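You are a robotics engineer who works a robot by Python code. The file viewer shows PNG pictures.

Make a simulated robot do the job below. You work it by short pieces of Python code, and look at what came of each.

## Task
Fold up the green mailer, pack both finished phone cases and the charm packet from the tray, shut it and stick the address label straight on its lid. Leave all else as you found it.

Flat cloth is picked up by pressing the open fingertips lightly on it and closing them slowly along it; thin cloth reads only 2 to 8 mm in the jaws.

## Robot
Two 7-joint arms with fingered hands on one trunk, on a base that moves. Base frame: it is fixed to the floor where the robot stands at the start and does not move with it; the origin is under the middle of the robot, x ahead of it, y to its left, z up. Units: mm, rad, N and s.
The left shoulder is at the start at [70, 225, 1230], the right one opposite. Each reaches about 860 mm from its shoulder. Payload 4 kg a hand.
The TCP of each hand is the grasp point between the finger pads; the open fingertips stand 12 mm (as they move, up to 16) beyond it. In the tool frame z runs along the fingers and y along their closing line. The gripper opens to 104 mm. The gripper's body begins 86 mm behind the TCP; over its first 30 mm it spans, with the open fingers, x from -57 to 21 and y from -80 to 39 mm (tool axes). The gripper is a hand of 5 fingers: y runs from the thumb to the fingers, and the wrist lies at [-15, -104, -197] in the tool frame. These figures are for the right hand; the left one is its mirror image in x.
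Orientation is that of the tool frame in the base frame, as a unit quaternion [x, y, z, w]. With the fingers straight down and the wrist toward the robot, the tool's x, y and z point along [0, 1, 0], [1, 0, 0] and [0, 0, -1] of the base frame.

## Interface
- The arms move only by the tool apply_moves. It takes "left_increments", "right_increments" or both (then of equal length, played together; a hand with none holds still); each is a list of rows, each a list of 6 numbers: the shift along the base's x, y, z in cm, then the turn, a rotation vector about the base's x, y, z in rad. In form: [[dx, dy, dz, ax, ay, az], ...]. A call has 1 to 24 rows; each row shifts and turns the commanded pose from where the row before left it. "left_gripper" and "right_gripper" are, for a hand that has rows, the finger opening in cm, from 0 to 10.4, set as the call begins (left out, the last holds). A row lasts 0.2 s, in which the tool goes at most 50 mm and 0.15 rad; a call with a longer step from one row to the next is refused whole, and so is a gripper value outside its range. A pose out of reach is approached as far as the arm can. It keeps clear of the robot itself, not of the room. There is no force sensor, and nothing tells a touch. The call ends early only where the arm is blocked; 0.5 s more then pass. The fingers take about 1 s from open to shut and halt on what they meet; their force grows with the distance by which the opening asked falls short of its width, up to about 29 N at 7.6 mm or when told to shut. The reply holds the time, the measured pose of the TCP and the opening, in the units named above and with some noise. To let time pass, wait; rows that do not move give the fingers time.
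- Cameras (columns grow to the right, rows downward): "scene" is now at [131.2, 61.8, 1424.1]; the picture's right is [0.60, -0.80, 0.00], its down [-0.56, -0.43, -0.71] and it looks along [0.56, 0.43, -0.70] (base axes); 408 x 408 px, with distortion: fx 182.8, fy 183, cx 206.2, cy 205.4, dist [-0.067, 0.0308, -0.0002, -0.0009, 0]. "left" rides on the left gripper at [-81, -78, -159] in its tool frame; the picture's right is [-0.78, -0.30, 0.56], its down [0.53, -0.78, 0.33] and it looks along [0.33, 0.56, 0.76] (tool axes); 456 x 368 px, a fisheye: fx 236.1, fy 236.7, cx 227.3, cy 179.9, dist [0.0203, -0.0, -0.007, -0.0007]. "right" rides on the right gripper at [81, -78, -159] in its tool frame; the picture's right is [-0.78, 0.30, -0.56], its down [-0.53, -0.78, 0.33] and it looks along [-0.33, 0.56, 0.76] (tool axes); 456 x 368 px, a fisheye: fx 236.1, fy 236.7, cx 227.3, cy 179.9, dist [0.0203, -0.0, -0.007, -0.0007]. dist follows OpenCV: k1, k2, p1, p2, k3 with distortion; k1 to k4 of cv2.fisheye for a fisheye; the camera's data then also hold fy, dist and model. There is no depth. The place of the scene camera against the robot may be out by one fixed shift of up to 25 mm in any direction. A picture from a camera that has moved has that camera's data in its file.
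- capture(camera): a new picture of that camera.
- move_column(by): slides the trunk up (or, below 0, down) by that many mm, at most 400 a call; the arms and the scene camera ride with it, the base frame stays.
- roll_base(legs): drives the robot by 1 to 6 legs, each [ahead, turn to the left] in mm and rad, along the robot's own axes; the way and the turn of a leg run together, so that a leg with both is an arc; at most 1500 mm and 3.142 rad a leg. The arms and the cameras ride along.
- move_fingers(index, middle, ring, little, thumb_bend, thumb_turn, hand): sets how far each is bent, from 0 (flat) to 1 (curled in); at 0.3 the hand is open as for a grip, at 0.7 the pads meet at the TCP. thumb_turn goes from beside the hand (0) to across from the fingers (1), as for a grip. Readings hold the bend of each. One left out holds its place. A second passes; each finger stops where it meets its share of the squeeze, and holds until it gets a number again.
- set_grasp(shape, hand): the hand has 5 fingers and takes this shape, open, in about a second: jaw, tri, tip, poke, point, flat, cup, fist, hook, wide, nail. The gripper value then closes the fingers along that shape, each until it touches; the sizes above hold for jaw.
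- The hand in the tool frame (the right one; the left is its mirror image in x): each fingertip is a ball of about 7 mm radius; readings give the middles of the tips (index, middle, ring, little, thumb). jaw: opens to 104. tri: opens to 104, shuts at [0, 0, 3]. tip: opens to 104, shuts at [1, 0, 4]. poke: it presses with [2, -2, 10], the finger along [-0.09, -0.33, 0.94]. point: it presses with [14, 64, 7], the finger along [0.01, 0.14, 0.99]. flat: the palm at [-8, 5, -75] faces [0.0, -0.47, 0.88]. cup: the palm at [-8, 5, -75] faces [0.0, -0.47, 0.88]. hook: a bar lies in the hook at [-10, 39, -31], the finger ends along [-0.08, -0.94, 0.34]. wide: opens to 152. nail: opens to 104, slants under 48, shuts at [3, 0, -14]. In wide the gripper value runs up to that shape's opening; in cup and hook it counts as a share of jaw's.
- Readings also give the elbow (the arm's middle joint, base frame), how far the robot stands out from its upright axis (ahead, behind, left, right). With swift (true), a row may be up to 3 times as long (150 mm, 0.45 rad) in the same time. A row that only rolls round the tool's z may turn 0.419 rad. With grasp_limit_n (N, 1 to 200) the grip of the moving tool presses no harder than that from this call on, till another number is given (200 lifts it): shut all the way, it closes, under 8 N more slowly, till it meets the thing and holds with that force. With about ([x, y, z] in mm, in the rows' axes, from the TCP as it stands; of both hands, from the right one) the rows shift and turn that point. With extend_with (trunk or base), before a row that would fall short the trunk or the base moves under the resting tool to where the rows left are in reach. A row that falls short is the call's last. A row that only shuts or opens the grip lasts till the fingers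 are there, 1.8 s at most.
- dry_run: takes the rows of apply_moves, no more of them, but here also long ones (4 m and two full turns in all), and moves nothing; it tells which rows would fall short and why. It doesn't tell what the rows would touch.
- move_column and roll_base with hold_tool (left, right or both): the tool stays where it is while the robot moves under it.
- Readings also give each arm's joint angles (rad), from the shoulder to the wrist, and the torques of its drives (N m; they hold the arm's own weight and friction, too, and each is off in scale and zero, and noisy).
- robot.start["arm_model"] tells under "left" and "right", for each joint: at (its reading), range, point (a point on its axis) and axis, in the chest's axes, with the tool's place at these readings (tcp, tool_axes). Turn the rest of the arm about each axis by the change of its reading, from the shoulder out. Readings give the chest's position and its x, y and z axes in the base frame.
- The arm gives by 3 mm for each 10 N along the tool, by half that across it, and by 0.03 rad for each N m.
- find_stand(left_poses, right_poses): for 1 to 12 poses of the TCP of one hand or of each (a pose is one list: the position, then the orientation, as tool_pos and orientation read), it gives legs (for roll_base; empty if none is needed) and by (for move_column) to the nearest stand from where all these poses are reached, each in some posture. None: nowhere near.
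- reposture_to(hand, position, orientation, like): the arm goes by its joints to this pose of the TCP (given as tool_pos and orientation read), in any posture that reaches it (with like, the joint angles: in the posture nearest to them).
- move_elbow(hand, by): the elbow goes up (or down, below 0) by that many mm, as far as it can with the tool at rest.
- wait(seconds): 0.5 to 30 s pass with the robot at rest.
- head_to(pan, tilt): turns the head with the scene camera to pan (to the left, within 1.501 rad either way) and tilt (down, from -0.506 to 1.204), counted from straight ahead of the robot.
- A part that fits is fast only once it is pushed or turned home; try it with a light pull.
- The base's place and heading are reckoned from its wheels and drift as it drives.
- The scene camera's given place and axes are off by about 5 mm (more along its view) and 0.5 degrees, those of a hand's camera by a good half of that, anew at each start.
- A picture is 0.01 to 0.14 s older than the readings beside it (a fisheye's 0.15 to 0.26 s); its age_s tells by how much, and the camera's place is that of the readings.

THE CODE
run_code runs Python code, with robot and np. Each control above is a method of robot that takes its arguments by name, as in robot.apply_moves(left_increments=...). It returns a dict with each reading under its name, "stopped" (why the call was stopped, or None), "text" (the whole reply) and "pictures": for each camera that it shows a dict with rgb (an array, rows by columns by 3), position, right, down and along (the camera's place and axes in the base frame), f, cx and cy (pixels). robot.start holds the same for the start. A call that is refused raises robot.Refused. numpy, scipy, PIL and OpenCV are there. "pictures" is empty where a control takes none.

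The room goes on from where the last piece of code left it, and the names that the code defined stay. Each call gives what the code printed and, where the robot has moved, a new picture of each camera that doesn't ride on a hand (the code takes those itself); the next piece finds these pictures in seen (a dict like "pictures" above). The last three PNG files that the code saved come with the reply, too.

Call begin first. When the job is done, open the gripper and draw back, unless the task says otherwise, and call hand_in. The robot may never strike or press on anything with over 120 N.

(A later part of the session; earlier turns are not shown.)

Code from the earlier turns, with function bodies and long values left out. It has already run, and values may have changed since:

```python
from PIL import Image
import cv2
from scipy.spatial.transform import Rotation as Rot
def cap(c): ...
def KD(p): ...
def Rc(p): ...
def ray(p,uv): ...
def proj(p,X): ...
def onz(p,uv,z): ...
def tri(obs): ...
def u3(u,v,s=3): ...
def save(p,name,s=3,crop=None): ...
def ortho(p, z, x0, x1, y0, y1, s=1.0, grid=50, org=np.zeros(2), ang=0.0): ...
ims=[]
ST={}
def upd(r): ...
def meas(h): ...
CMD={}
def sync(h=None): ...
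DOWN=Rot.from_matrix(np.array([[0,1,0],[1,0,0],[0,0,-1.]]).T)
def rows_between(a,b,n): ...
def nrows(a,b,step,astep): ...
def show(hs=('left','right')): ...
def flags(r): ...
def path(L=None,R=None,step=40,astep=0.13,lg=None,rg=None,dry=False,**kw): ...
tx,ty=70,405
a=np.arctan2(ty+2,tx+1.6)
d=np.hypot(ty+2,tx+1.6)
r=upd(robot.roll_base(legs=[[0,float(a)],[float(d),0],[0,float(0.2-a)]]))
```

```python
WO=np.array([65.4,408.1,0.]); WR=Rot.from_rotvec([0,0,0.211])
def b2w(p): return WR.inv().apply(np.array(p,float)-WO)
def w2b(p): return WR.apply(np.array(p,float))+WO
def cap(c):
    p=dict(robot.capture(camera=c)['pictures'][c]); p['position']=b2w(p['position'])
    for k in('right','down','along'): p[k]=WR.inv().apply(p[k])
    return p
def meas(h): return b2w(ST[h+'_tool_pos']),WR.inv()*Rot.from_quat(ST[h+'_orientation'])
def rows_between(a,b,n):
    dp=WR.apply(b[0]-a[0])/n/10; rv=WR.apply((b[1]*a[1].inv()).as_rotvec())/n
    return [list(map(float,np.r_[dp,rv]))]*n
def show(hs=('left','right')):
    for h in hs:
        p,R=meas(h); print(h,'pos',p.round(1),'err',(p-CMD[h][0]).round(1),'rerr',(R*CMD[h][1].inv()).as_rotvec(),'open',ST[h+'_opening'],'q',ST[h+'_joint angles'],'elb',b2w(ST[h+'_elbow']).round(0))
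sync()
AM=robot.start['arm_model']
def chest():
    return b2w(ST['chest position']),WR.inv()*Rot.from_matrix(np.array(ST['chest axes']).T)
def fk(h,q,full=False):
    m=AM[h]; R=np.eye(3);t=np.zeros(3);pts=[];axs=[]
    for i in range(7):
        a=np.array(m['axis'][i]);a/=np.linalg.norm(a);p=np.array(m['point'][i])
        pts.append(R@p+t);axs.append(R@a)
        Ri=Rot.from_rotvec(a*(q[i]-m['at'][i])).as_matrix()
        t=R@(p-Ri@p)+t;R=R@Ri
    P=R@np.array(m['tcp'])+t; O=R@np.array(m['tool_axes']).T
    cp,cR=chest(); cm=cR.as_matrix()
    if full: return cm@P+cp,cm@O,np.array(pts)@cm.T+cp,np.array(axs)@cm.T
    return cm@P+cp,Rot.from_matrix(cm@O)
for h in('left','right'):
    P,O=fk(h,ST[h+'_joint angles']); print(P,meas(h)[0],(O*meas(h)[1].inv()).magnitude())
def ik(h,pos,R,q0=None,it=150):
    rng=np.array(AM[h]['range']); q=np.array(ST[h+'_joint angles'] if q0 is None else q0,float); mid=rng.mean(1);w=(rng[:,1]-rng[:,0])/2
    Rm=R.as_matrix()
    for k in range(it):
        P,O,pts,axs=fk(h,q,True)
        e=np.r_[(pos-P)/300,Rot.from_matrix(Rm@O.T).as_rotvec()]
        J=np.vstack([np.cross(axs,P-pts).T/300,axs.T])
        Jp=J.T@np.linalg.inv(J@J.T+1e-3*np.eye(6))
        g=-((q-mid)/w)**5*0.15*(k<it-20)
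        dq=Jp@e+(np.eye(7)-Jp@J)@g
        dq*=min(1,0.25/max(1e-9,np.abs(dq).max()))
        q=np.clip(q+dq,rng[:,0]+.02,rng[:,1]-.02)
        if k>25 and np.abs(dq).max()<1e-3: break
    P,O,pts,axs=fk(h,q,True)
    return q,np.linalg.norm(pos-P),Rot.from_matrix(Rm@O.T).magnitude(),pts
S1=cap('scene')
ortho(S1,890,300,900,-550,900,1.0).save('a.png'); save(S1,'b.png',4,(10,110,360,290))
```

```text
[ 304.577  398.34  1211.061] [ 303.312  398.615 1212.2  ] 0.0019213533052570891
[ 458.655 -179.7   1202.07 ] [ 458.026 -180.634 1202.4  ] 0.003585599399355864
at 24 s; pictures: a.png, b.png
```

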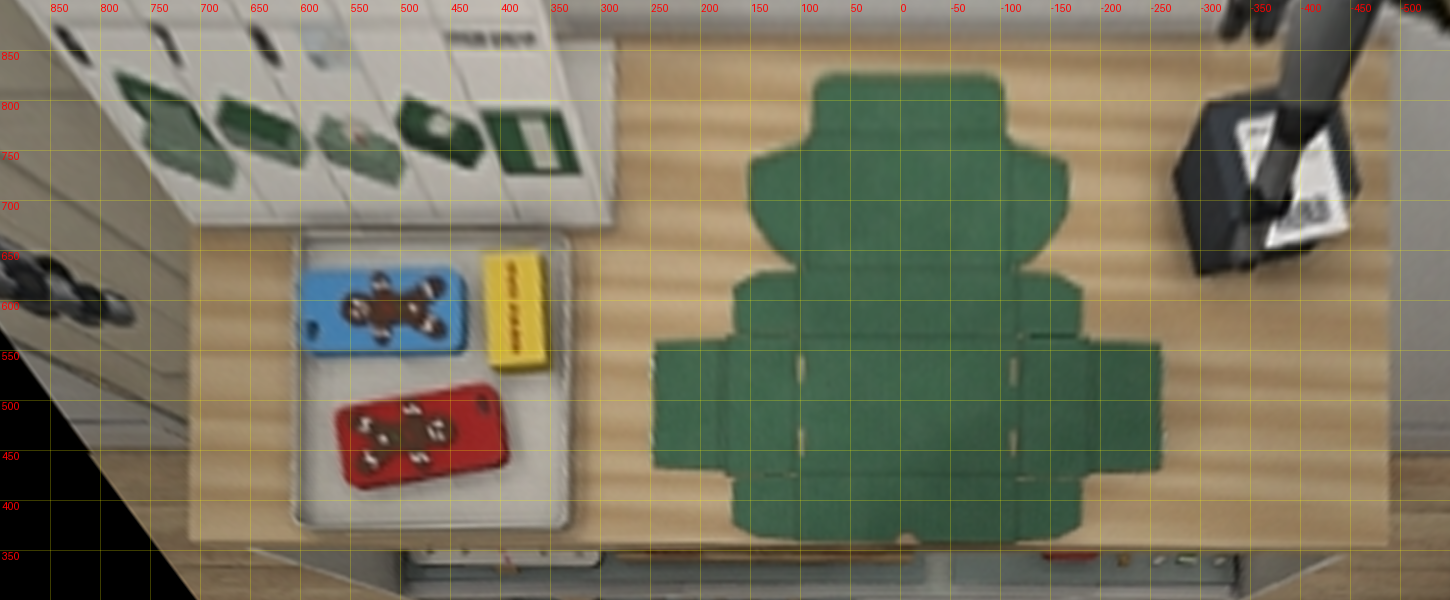

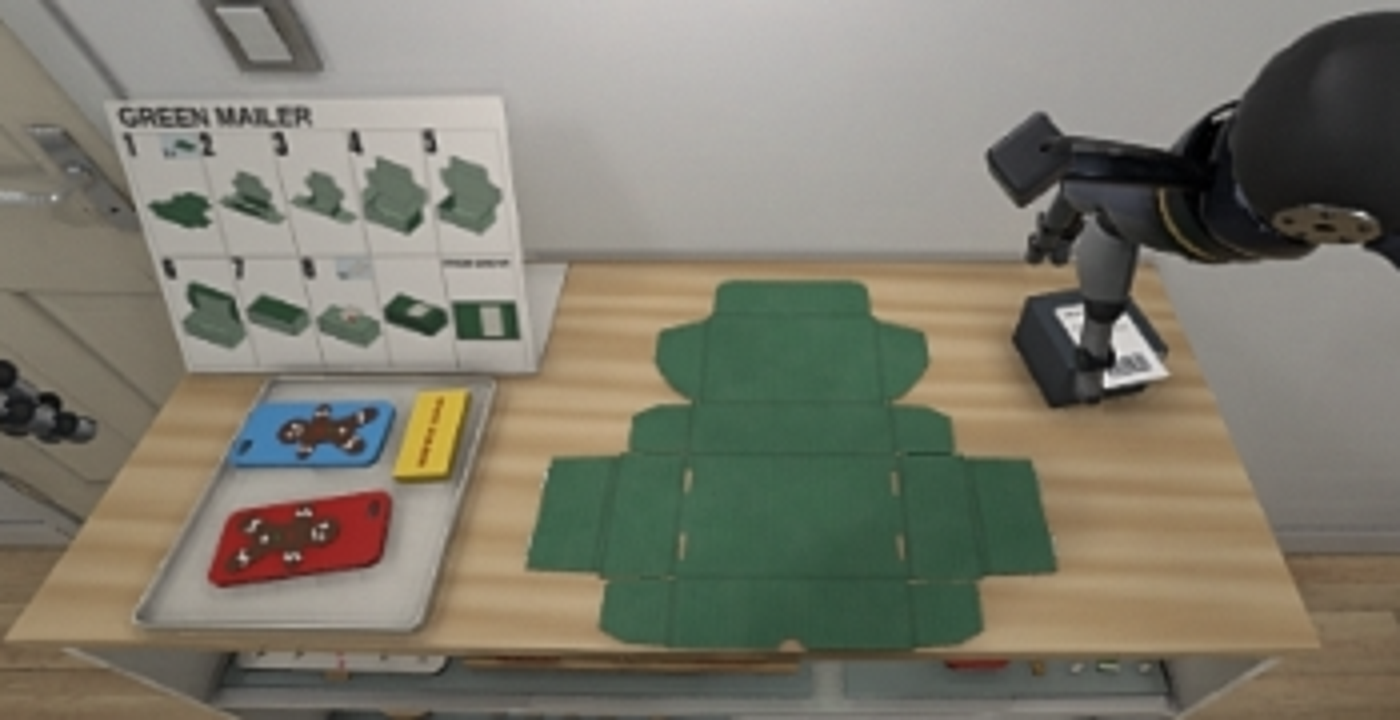

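```python
CAM={}
for h in('left','right'):
    p=cap(h); P,R=meas(h); CAM[h]=(R.inv().apply(p['position']-P),R.inv().as_matrix()@Rc(p),p); print(h,CAM[h][0]);print(CAM[h][1])
def uc(u,v,s,x0,y0): return ((u+.5)/s-.5+x0,(v+.5)/s-.5+y0)
# card top corners: intersect with y planes
for uv,y in[((105,101),712),((500,97),290)]:
    d=ray(S1,uc(*uv,4,10,110))[0]; t=(y-S1['position'][1])/d[1]; print(S1['position']+t*d)
print(b2w([827.67,868.676,1144.938]))
save(CAM['left'][2],'a.png',2);save(CAM['right'][2],'b.png',2)
```

```text
left [ -81.165  -79.002 -160.026]
[[-0.776  0.534  0.336]
 [-0.295 -0.778  0.554]
 [ 0.557  0.331  0.762]]
right [  83.295  -79.343 -159.19 ]
[[-0.773 -0.538 -0.337]
 [ 0.298 -0.776  0.556]
 [-0.56   0.33   0.76 ]]
[ 834.156  712.    1143.381]
[ 827.519  290.    1146.42 ]
[ 841.826  290.713 1144.938]
at 24 s; pictures: a.png, b.png
```

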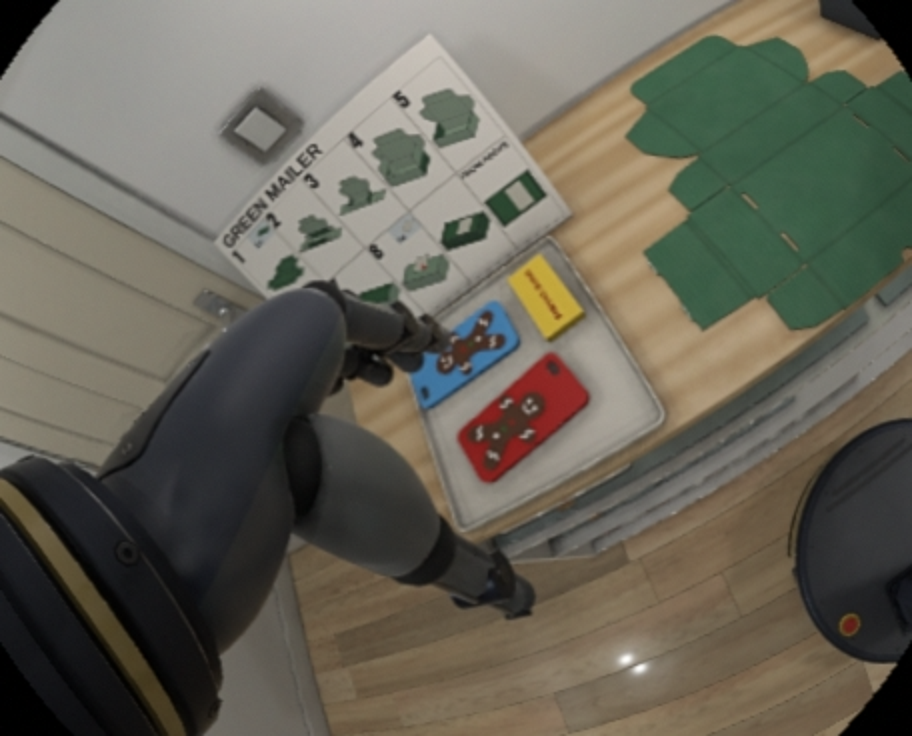

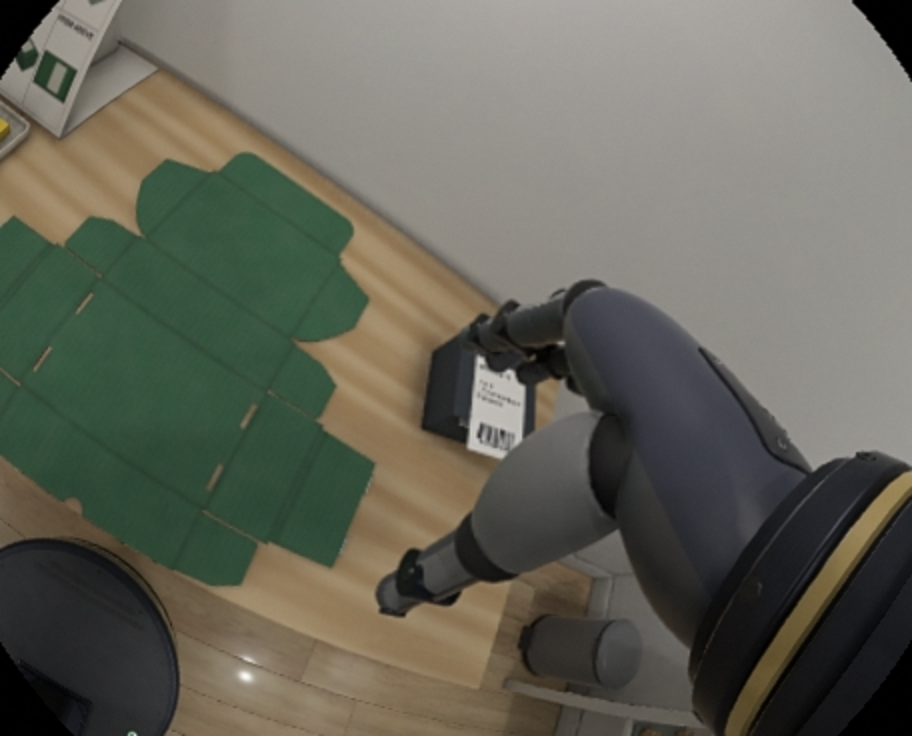

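```python
def handpts(h):
    s=1 if h=='right' else -1
    P=[[x*s,y,z] for x in(-58,24) for y,z in((74,11),(-68,11),(74,-50),(-80,-100),(39,-129))]
    P+= [[81*s+dx,-78+dy,-159+dz] for dx in(-25,25) for dy in(-25,25) for dz in(-25,25)]
    P+= [[-15*s+dx,-104+dy,-197+dz] for dx in(-45,45) for dy in(-45,45) for dz in(-45,45)]
    return np.array(P,float)
CN=np.array([-255,0,160.]);CN/=np.linalg.norm(CN); C0=np.array([675,712,890.]); CU=np.array([160,0,255.]);CU/=np.linalg.norm(CU)
def viewpose(h,campos,target,uv,roll):
    p=CAM[h][2]; dc=Rc(p).T@ray(p,uv)[0]; dt=CAM[h][1]@dc
    dw=np.array(target,float)-campos; dw/=np.linalg.norm(dw)
    R0=Rot.align_vectors([dw],[DOWN.apply(dt)])[0]*DOWN
    R=Rot.from_rotvec(dw*roll)*R0
    return np.array(campos)-R.apply(CAM[h][0]),R
rs=np.random.RandomState(0)
def findview(target,N=4000):
    best=[]
    for i in range(N):
        d=CN+rs.randn(3)*0.25; d/=np.linalg.norm(d); dist=rs.uniform(120,230)
        uv=[rs.uniform(250,370),rs.uniform(70,260)]
        P,R=viewpose('left',target+d*dist,target,uv,rs.uniform(-1.2,1.2))
        H=P+R.apply(handpts('left'))
        if ((H-C0)@CN).min()<30 or H[:,2].min()<965 or H[:,0].max()>800: continue
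        best.append((dist/(d@CN)+15*(R*DOWN.inv()).magnitude(),dist,uv,P,R))
    best.sort(key=lambda b:b[0])
    for b in best[:30]:
        q,e,ea,_=ik('left',b[3],b[4])
        if e<1 and ea<.01: print(round(b[1]),np.round(b[2]),b[3],(b[4]*DOWN.inv()).as_rotvec(),q); return b[3],b[4]
V=[findview(C0+CU*u+np.array([0,-v,0])) for u,v in[(200,110),(200,310),(75,310),(75,130)]]
```

```text
194 [346. 105.] [ 685.128  691.443 1048.302] [ 0.294 -0.604  0.626] [ 0.682  0.746 -0.234  0.763 -0.266 -0.366  0.96 ]
210 [370. 233.] [ 720.934  502.547 1066.249] [-0.355 -0.819  0.808] [ 0.447  0.456  0.037  1.246 -0.314 -0.496  1.339]
198 [362. 223.] [ 706.876  435.37  1055.184] [ 0.607 -1.038 -0.402] [ 0.338  0.628 -0.184  1.173 -0.182  0.298  0.14 ]
205 [367. 172.] [ 673.352  656.055 1038.408] [ 0.642 -0.823  0.023] [ 0.457  0.723 -0.051  0.796 -0.017  0.246  0.13 ]
at 24 s; pictures: none, as the robot has not moved
```

```python
def planeview(p,O,U,Vv,w,hh,s):
    # O top-left, U right, Vv down
    a=(np.arange(int(w*s))+.5)/s;b=(np.arange(int(hh*s))+.5)/s
    A,B=np.meshgrid(a,b);P=O+A[...,None]*U+B[...,None]*Vv
    uv=proj(p,P.reshape(-1,3)).reshape(A.shape+(2,)).astype(np.float32)
    return cv2.remap(np.ascontiguousarray(p['rgb']),uv[...,0],uv[...,1],cv2.INTER_CUBIC)
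def capavg(c,n=4):
    ps=[cap(c) for _ in range(n)]; p=ps[-1]; p['rgb']=np.mean([x['rgb'] for x in ps],0).round().astype(np.uint8); return p
def card(p,s=3.3): return planeview(p,C0+CU*310+np.array([0,10,0]),np.array([0,-1,0.]),-CU,440,320,s)
ok=path(L=[([450,430,1150],DOWN),(V[1][0]+[-60,0,50],V[1][1]),V[1]]); show(['left'])
robot.wait(seconds=0.5); pA=capavg('left'); Image.fromarray(card(pA)).save('a.png')
if ok:
    ok=path(L=[(V[0][0]+[-20,-60,20],V[0][1]),V[0]]); show(['left'])
    robot.wait(seconds=0.5); pB=capavg('left'); Image.fromarray(card(pB)).save('b.png')
```

```text
left pos [ 721.6  503.  1065.3] err [ 0.6  0.5 -0.9] rerr [ 0.004 -0.001 -0.002] open 103.8 q [0.463, 0.349, 0.187, 1.232, -0.267, -0.45, 1.112] elb [ 227.  339. 1091.]
left pos [ 686.4  692.9 1045.9] err [ 1.3  1.5 -2.4] rerr [ 0.001  0.    -0.001] open 103.8 q [0.684, 0.667, -0.037, 0.735, -0.262, -0.33, 0.745] elb [ 250.  426. 1170.]
at 33 s; pictures: scene, a.png, b.png
```

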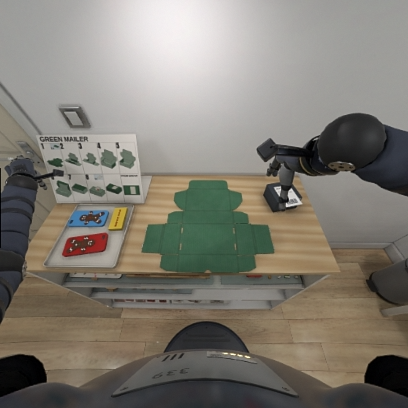

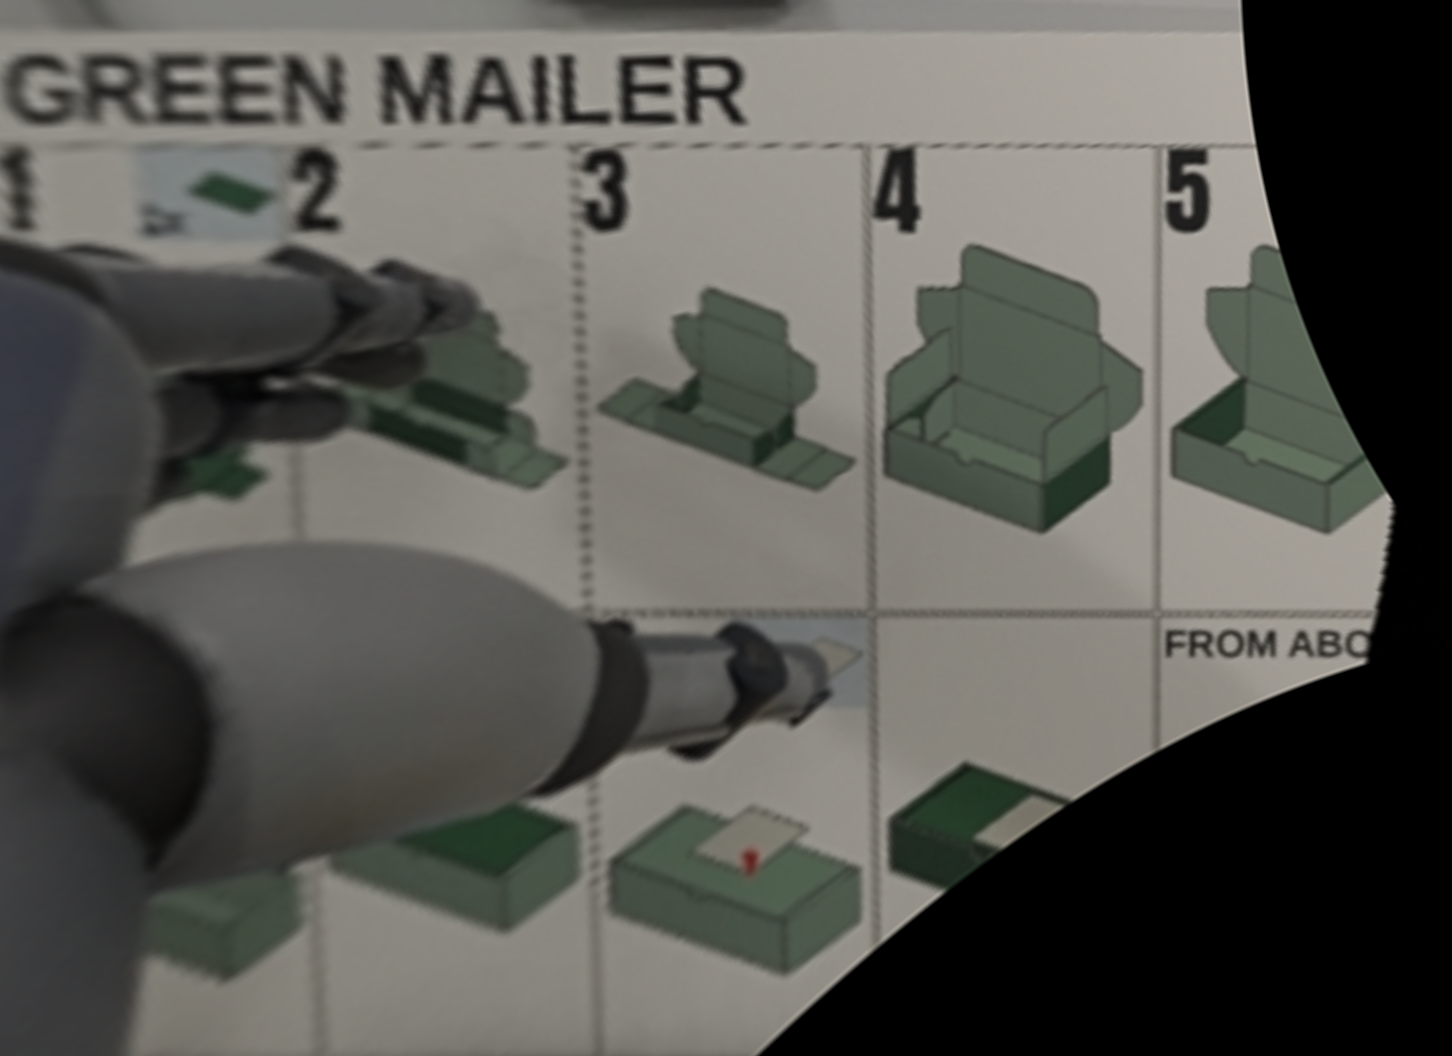

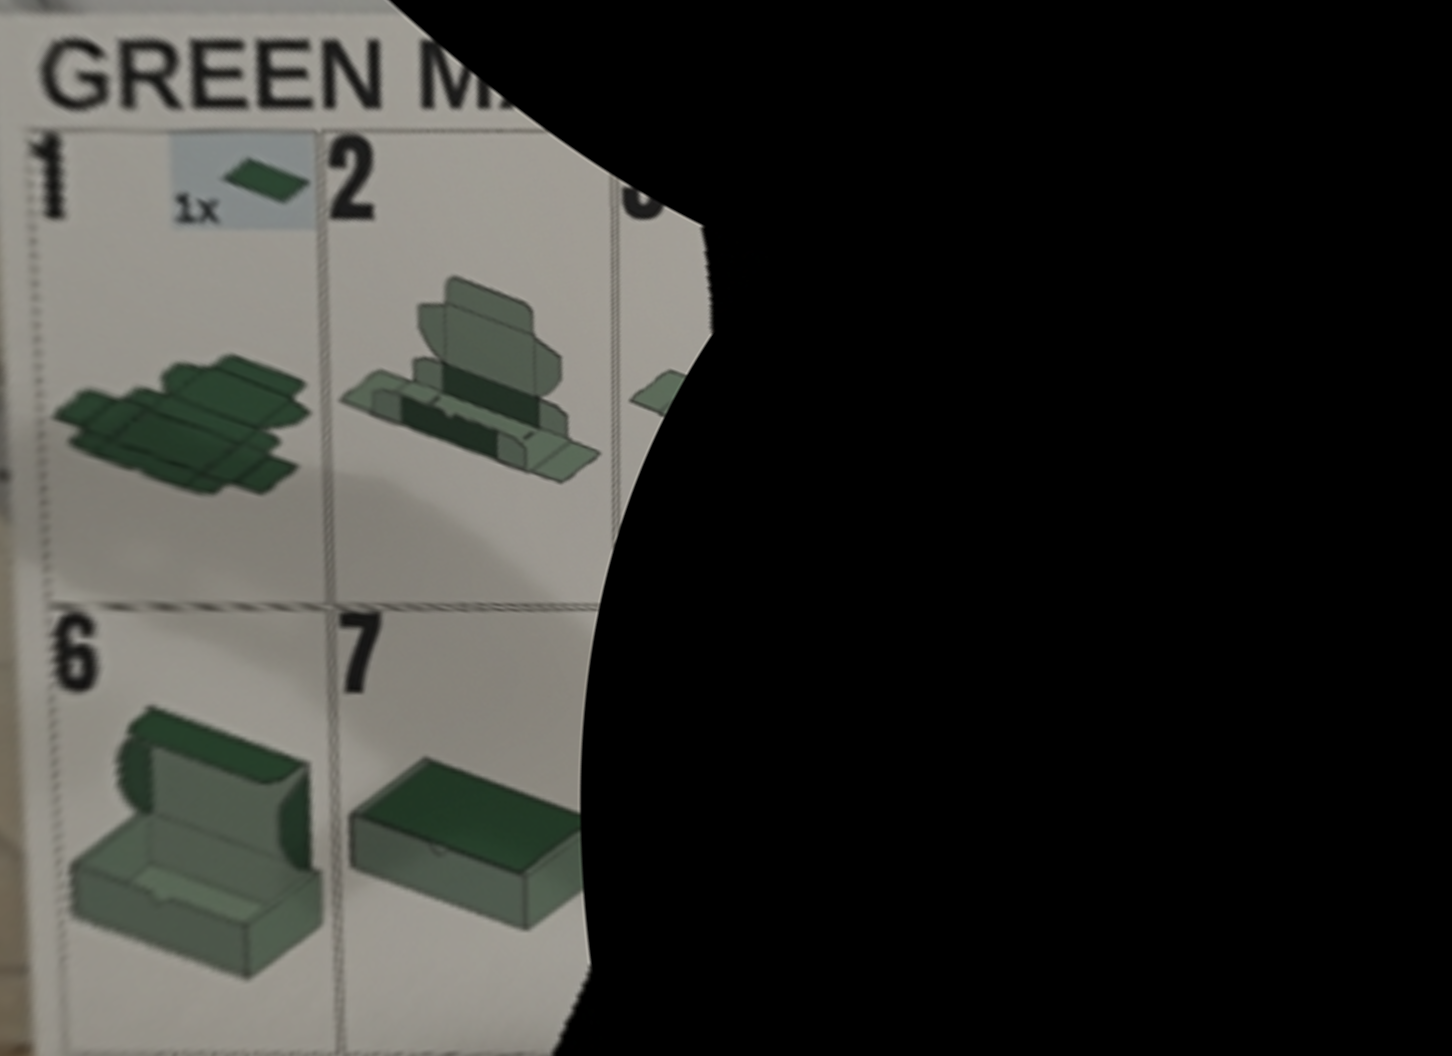

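```python
ok=path(L=[(V[0][0]+[-70,-100,50],V[0][1]),(V[2][0]+[-50,0,40],V[2][1]),V[2]]); show(['left'])
robot.wait(seconds=0.5); pC=capavg('left'); Image.fromarray(card(pC)).save('a.png')
```

```text
left pos [ 705.9  435.7 1054.7] err [-1.   0.3 -0.5] rerr [ 0.004 -0.005  0.   ] open 103.8 q [0.337, 0.508, 0.002, 1.154, -0.677, 0.363, 0.464] elb [ 183.  385. 1095.]
at 37 s; pictures: scene, a.png
```

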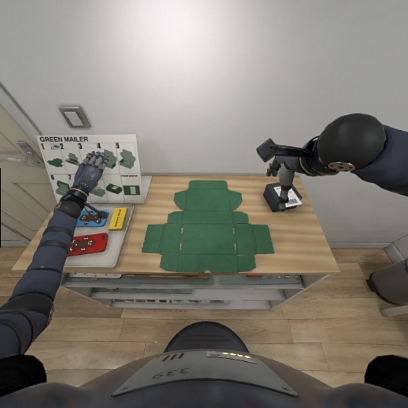

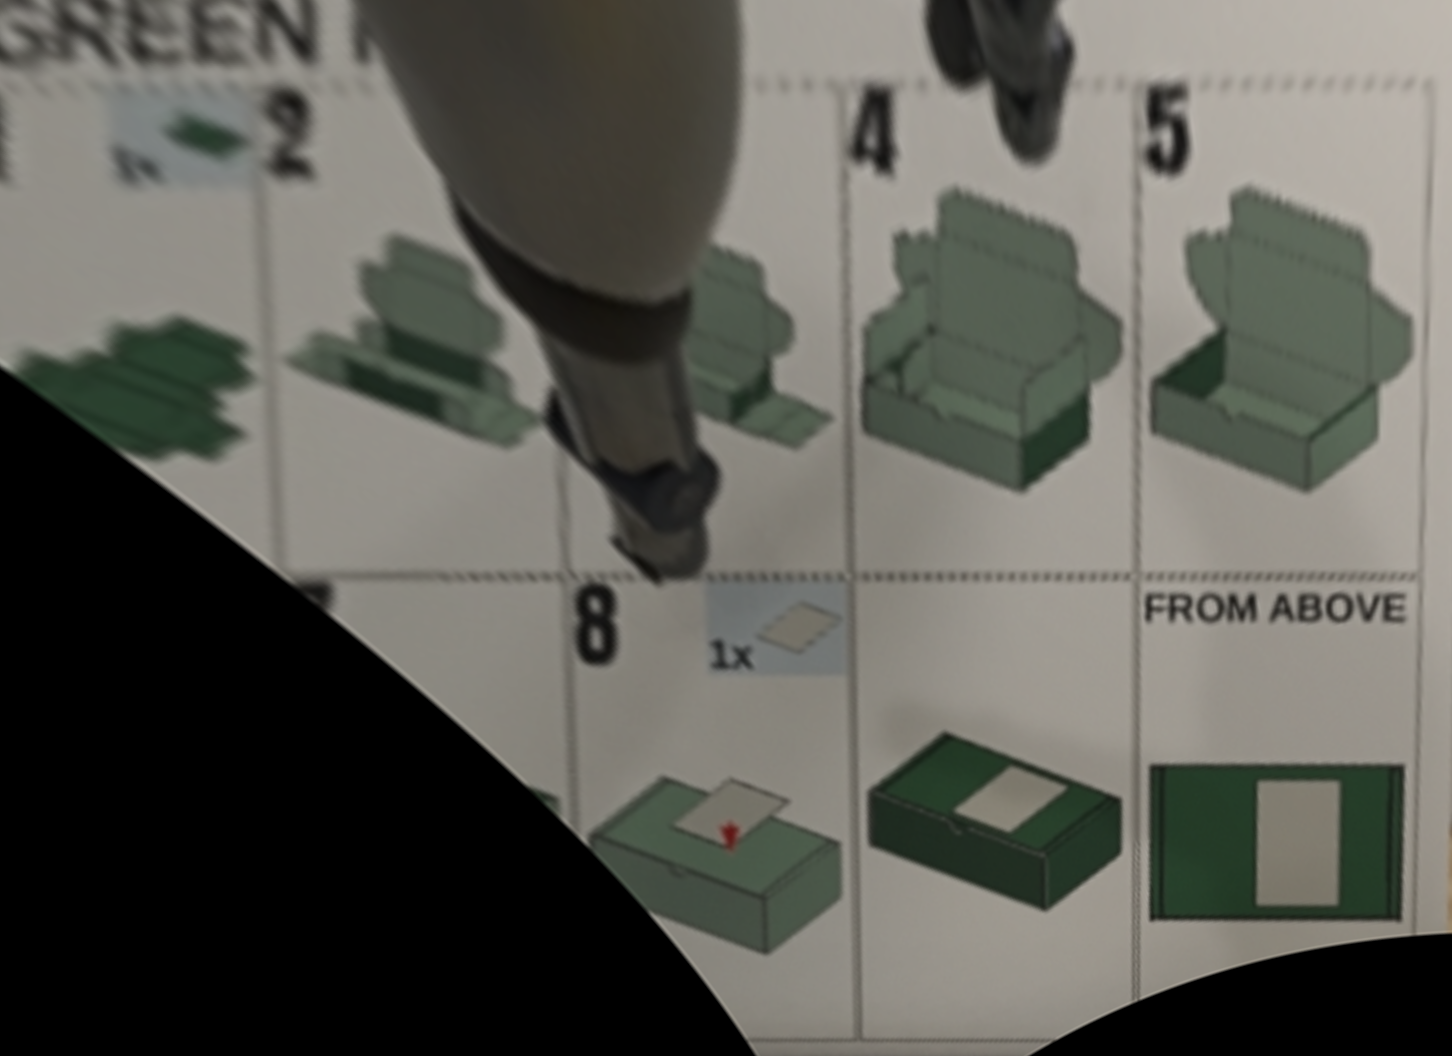

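```python
def rz(a): return Rot.from_rotvec([0,0,a])
def ry(a): return Rot.from_rotvec([0,a,0])
def rx(a): return Rot.from_rotvec([a,0,0])
ok=path(L=[(V[2][0]+[-120,-20,40],V[2][1]),([520,220,1020],DOWN)]); show(['left'])
ok=path(R=[([520,-230,1020],DOWN)]); show(['right'])
robot.wait(seconds=0.5); L1=capavg('left'); R1=capavg('right'); save(L1,'a.png');save(R1,'b.png')
```

```text
left pos [ 520.6  220.2 1017.7] err [ 0.6  0.2 -2.3] rerr [-0.001  0.004  0.   ] open 103.8 q [0.403, 0.695, -0.552, 2.018, 0.422, -1.414, 0.705] elb [ 190.  425. 1123.]
right pos [ 521.  -228.2 1019.6] err [ 1.   1.8 -0.4] rerr [ 0.003 -0.     0.002] open 103.7 q [0.977, 0.997, -1.318, 2.026, 0.592, -1.169, 1.154] elb [ 236. -494. 1252.]
at 42 s; pictures: scene, a.png, b.png
```

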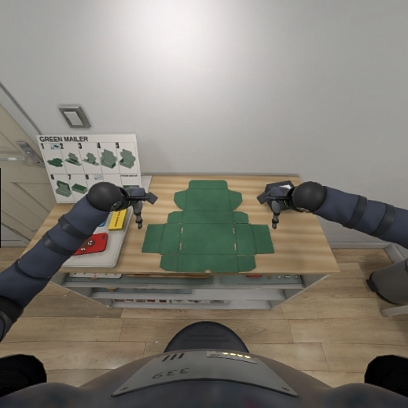

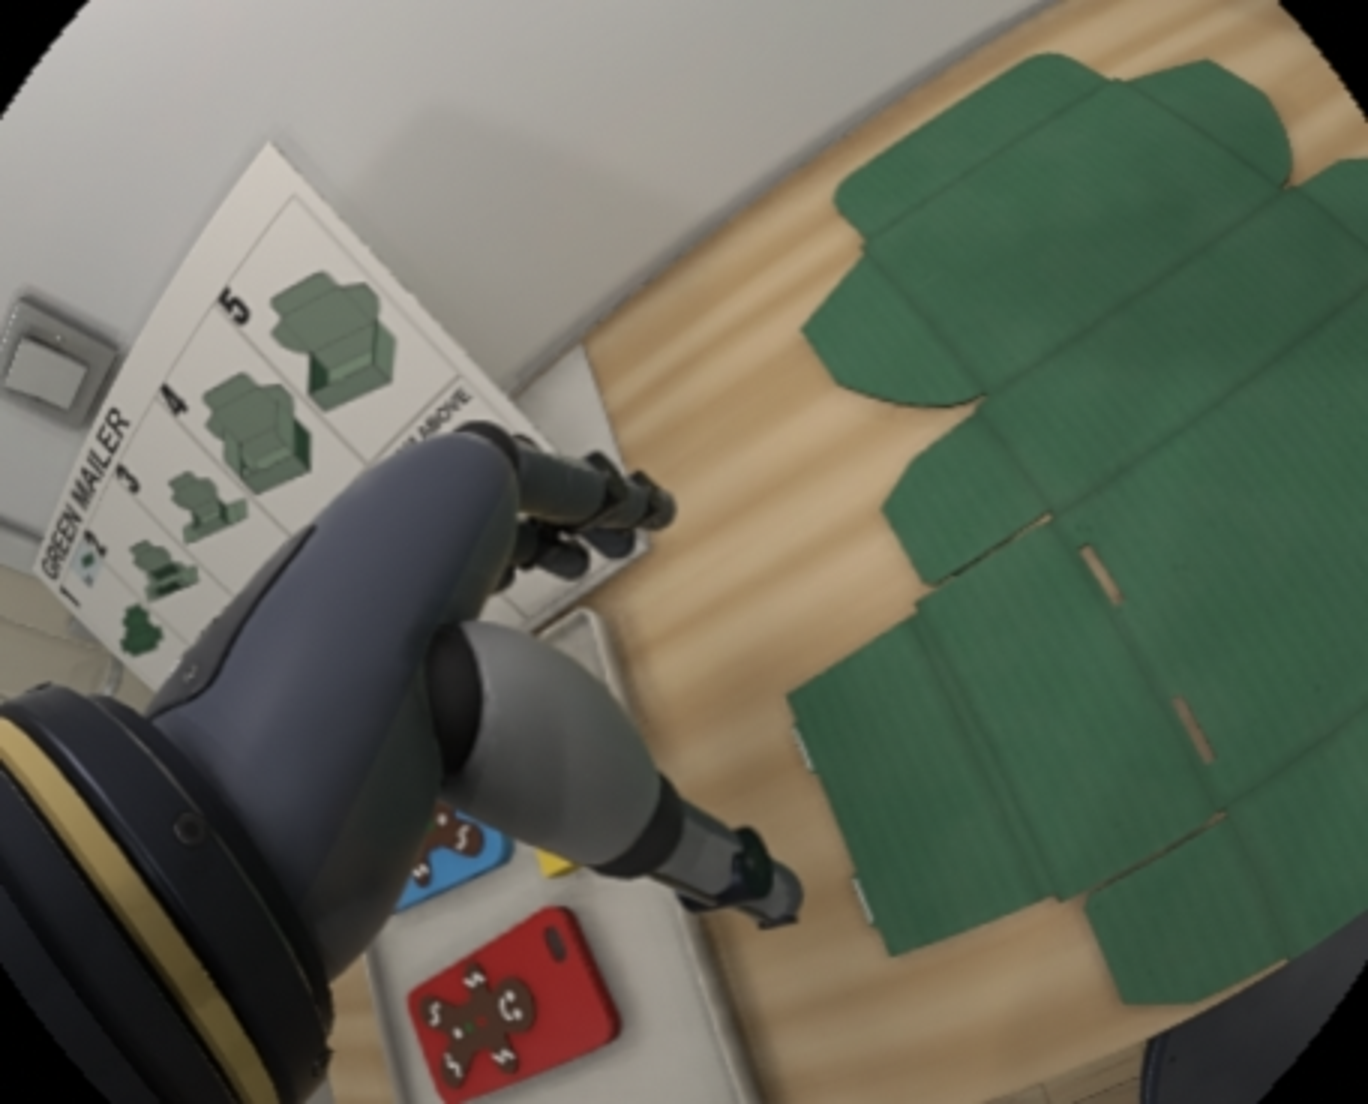

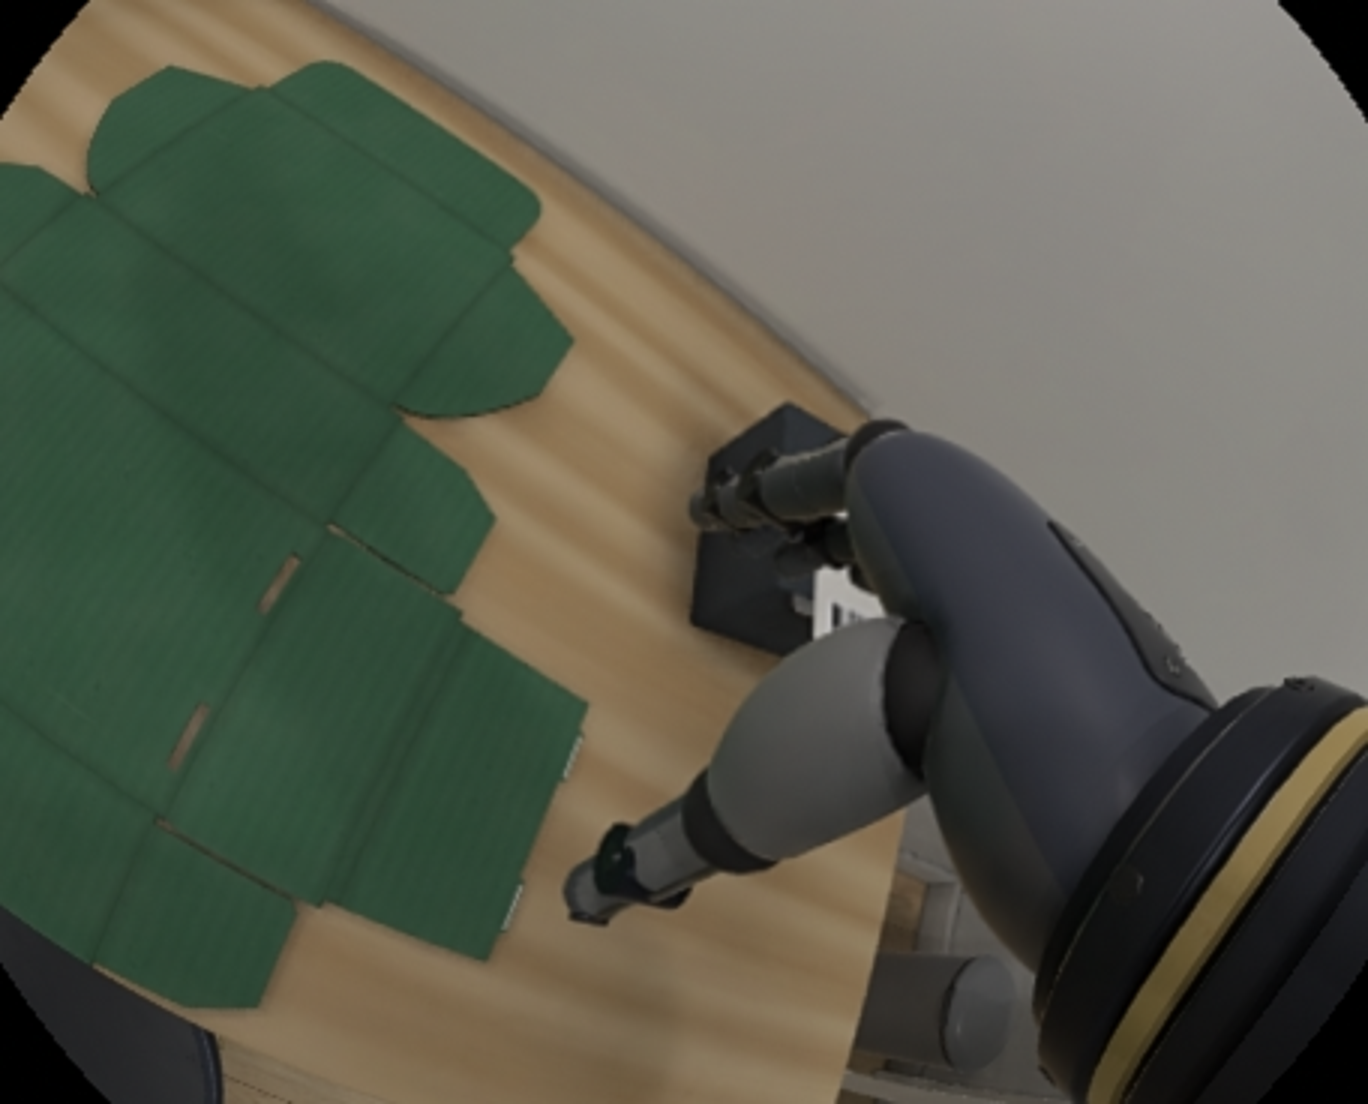

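```python
def capv(c,n=2):
    p=capavg(c,n); p['cam']=c
    if c!='scene': p['tool']=meas(c)
    return p
L1['cam']='left';R1['cam']='right'
VIEWS=[L1,R1]
def mir(pose):
    p,R=pose; M=np.diag([1,-1,1.]); T=np.diag([-1,1,1.])
    return np.array(p,float)*[1,-1,1],Rot.from_matrix(M@R.as_matrix()@T)
poses=[([520,200,1040],rz(-0.6)*DOWN),([560,230,990],ry(-0.5)*DOWN),([600,220,1000],rx(-0.4)*rz(-0.3)*DOWN),([480,220,1000],rz(0.4)*DOWN),([470,230,1000],rx(-0.4)*ry(-0.6)*DOWN)]
for ps in poses:
    m=mir(ps)
    ok=path(L=[ps],R=[m]); 
    if not ok: break
    upd(robot.wait(seconds=0.5))
    VIEWS+=[capv('left'),capv('right')]
show()
VIEWS.append(capv('scene',4))
ims=[np.array(ortho(v,890,330,860,-290,290,0.62,grid=0)) for v in VIEWS[:12]]
while len(ims)%4: ims.append(ims[0]*0)
Image.fromarray(np.vstack([np.hstack(ims[i:i+4]) for i in range(0,len(ims),4)])).save('a.png')
```

```text
left pos [471.3 230.5 999.1] err [ 1.3  0.5 -0.9] rerr [-0.001  0.    -0.003] open 103.8 q [-0.265, 0.88, -0.417, 2.14, -0.59, -0.572, 1.749] elb [  34.  471. 1144.]
right pos [ 468.8 -229.1  999.6] err [-1.2  0.9 -0.4] rerr [-0.005  0.001  0.   ] open 103.7 q [0.684, 1.19, -1.616, 2.154, -0.773, -0.984, 2.374] elb [ 163. -527. 1251.]
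at 53 s; pictures: scene, a.png
```

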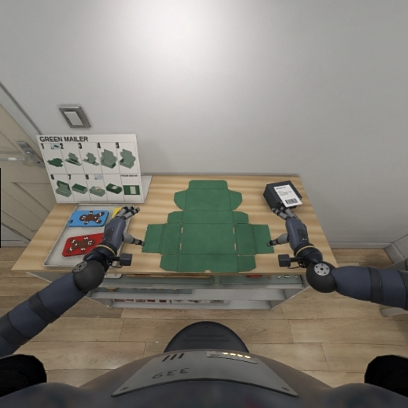

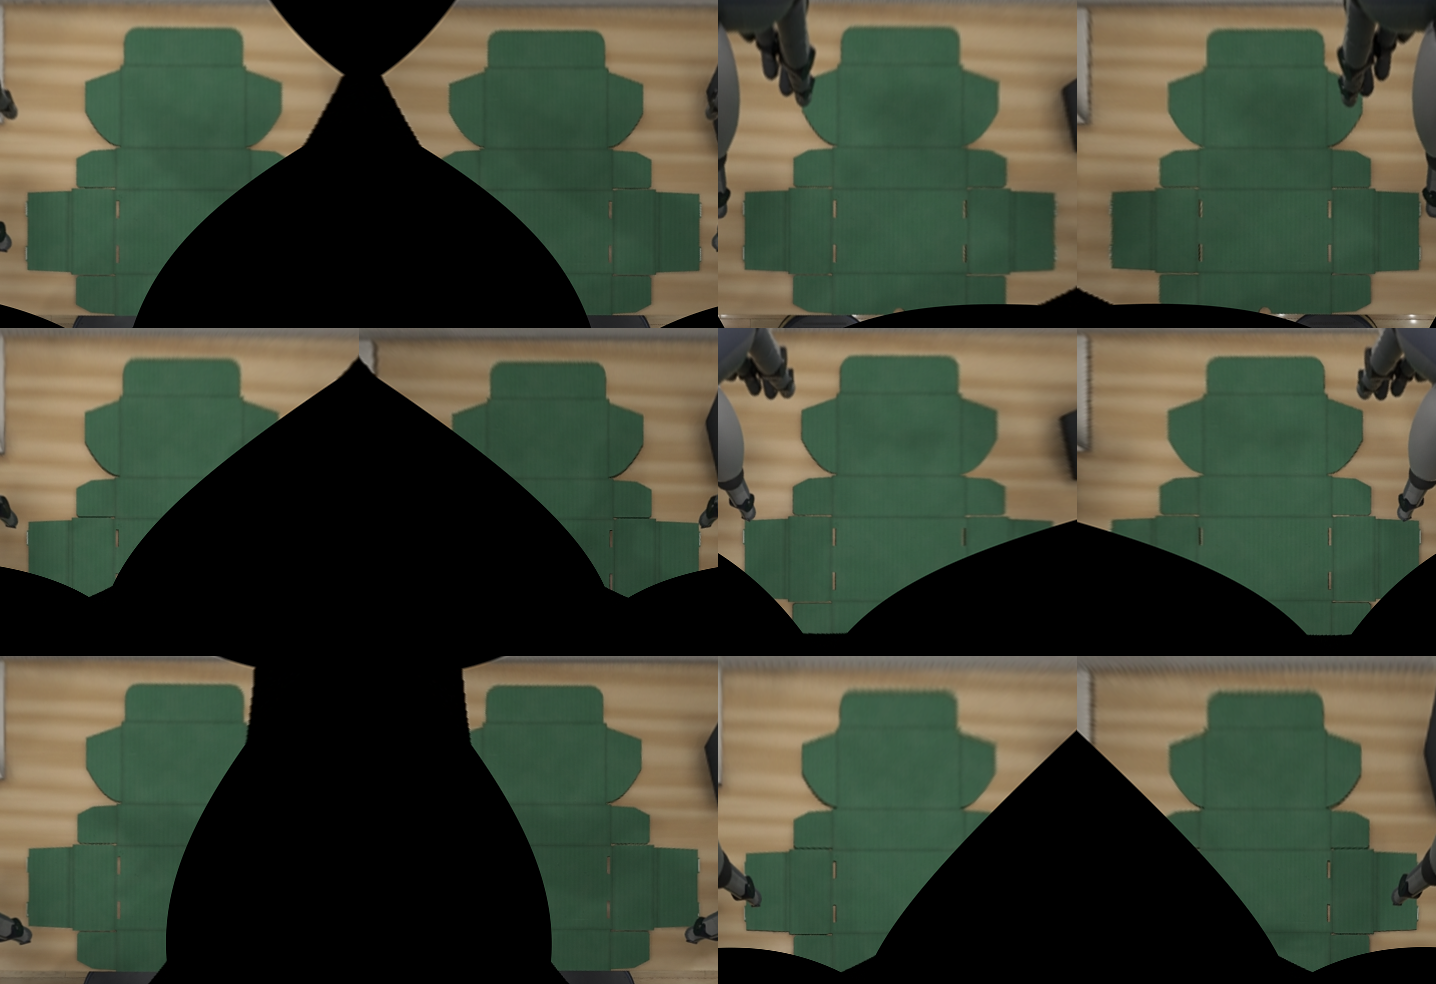

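```python
ortho(VIEWS[2],890,330,860,-290,290,2.4,grid=20).save('a.png')
ortho(VIEWS[3],890,330,860,-290,290,2.4,grid=20).save('b.png')
```

```text
at 53 s; pictures: a.png, b.png
```

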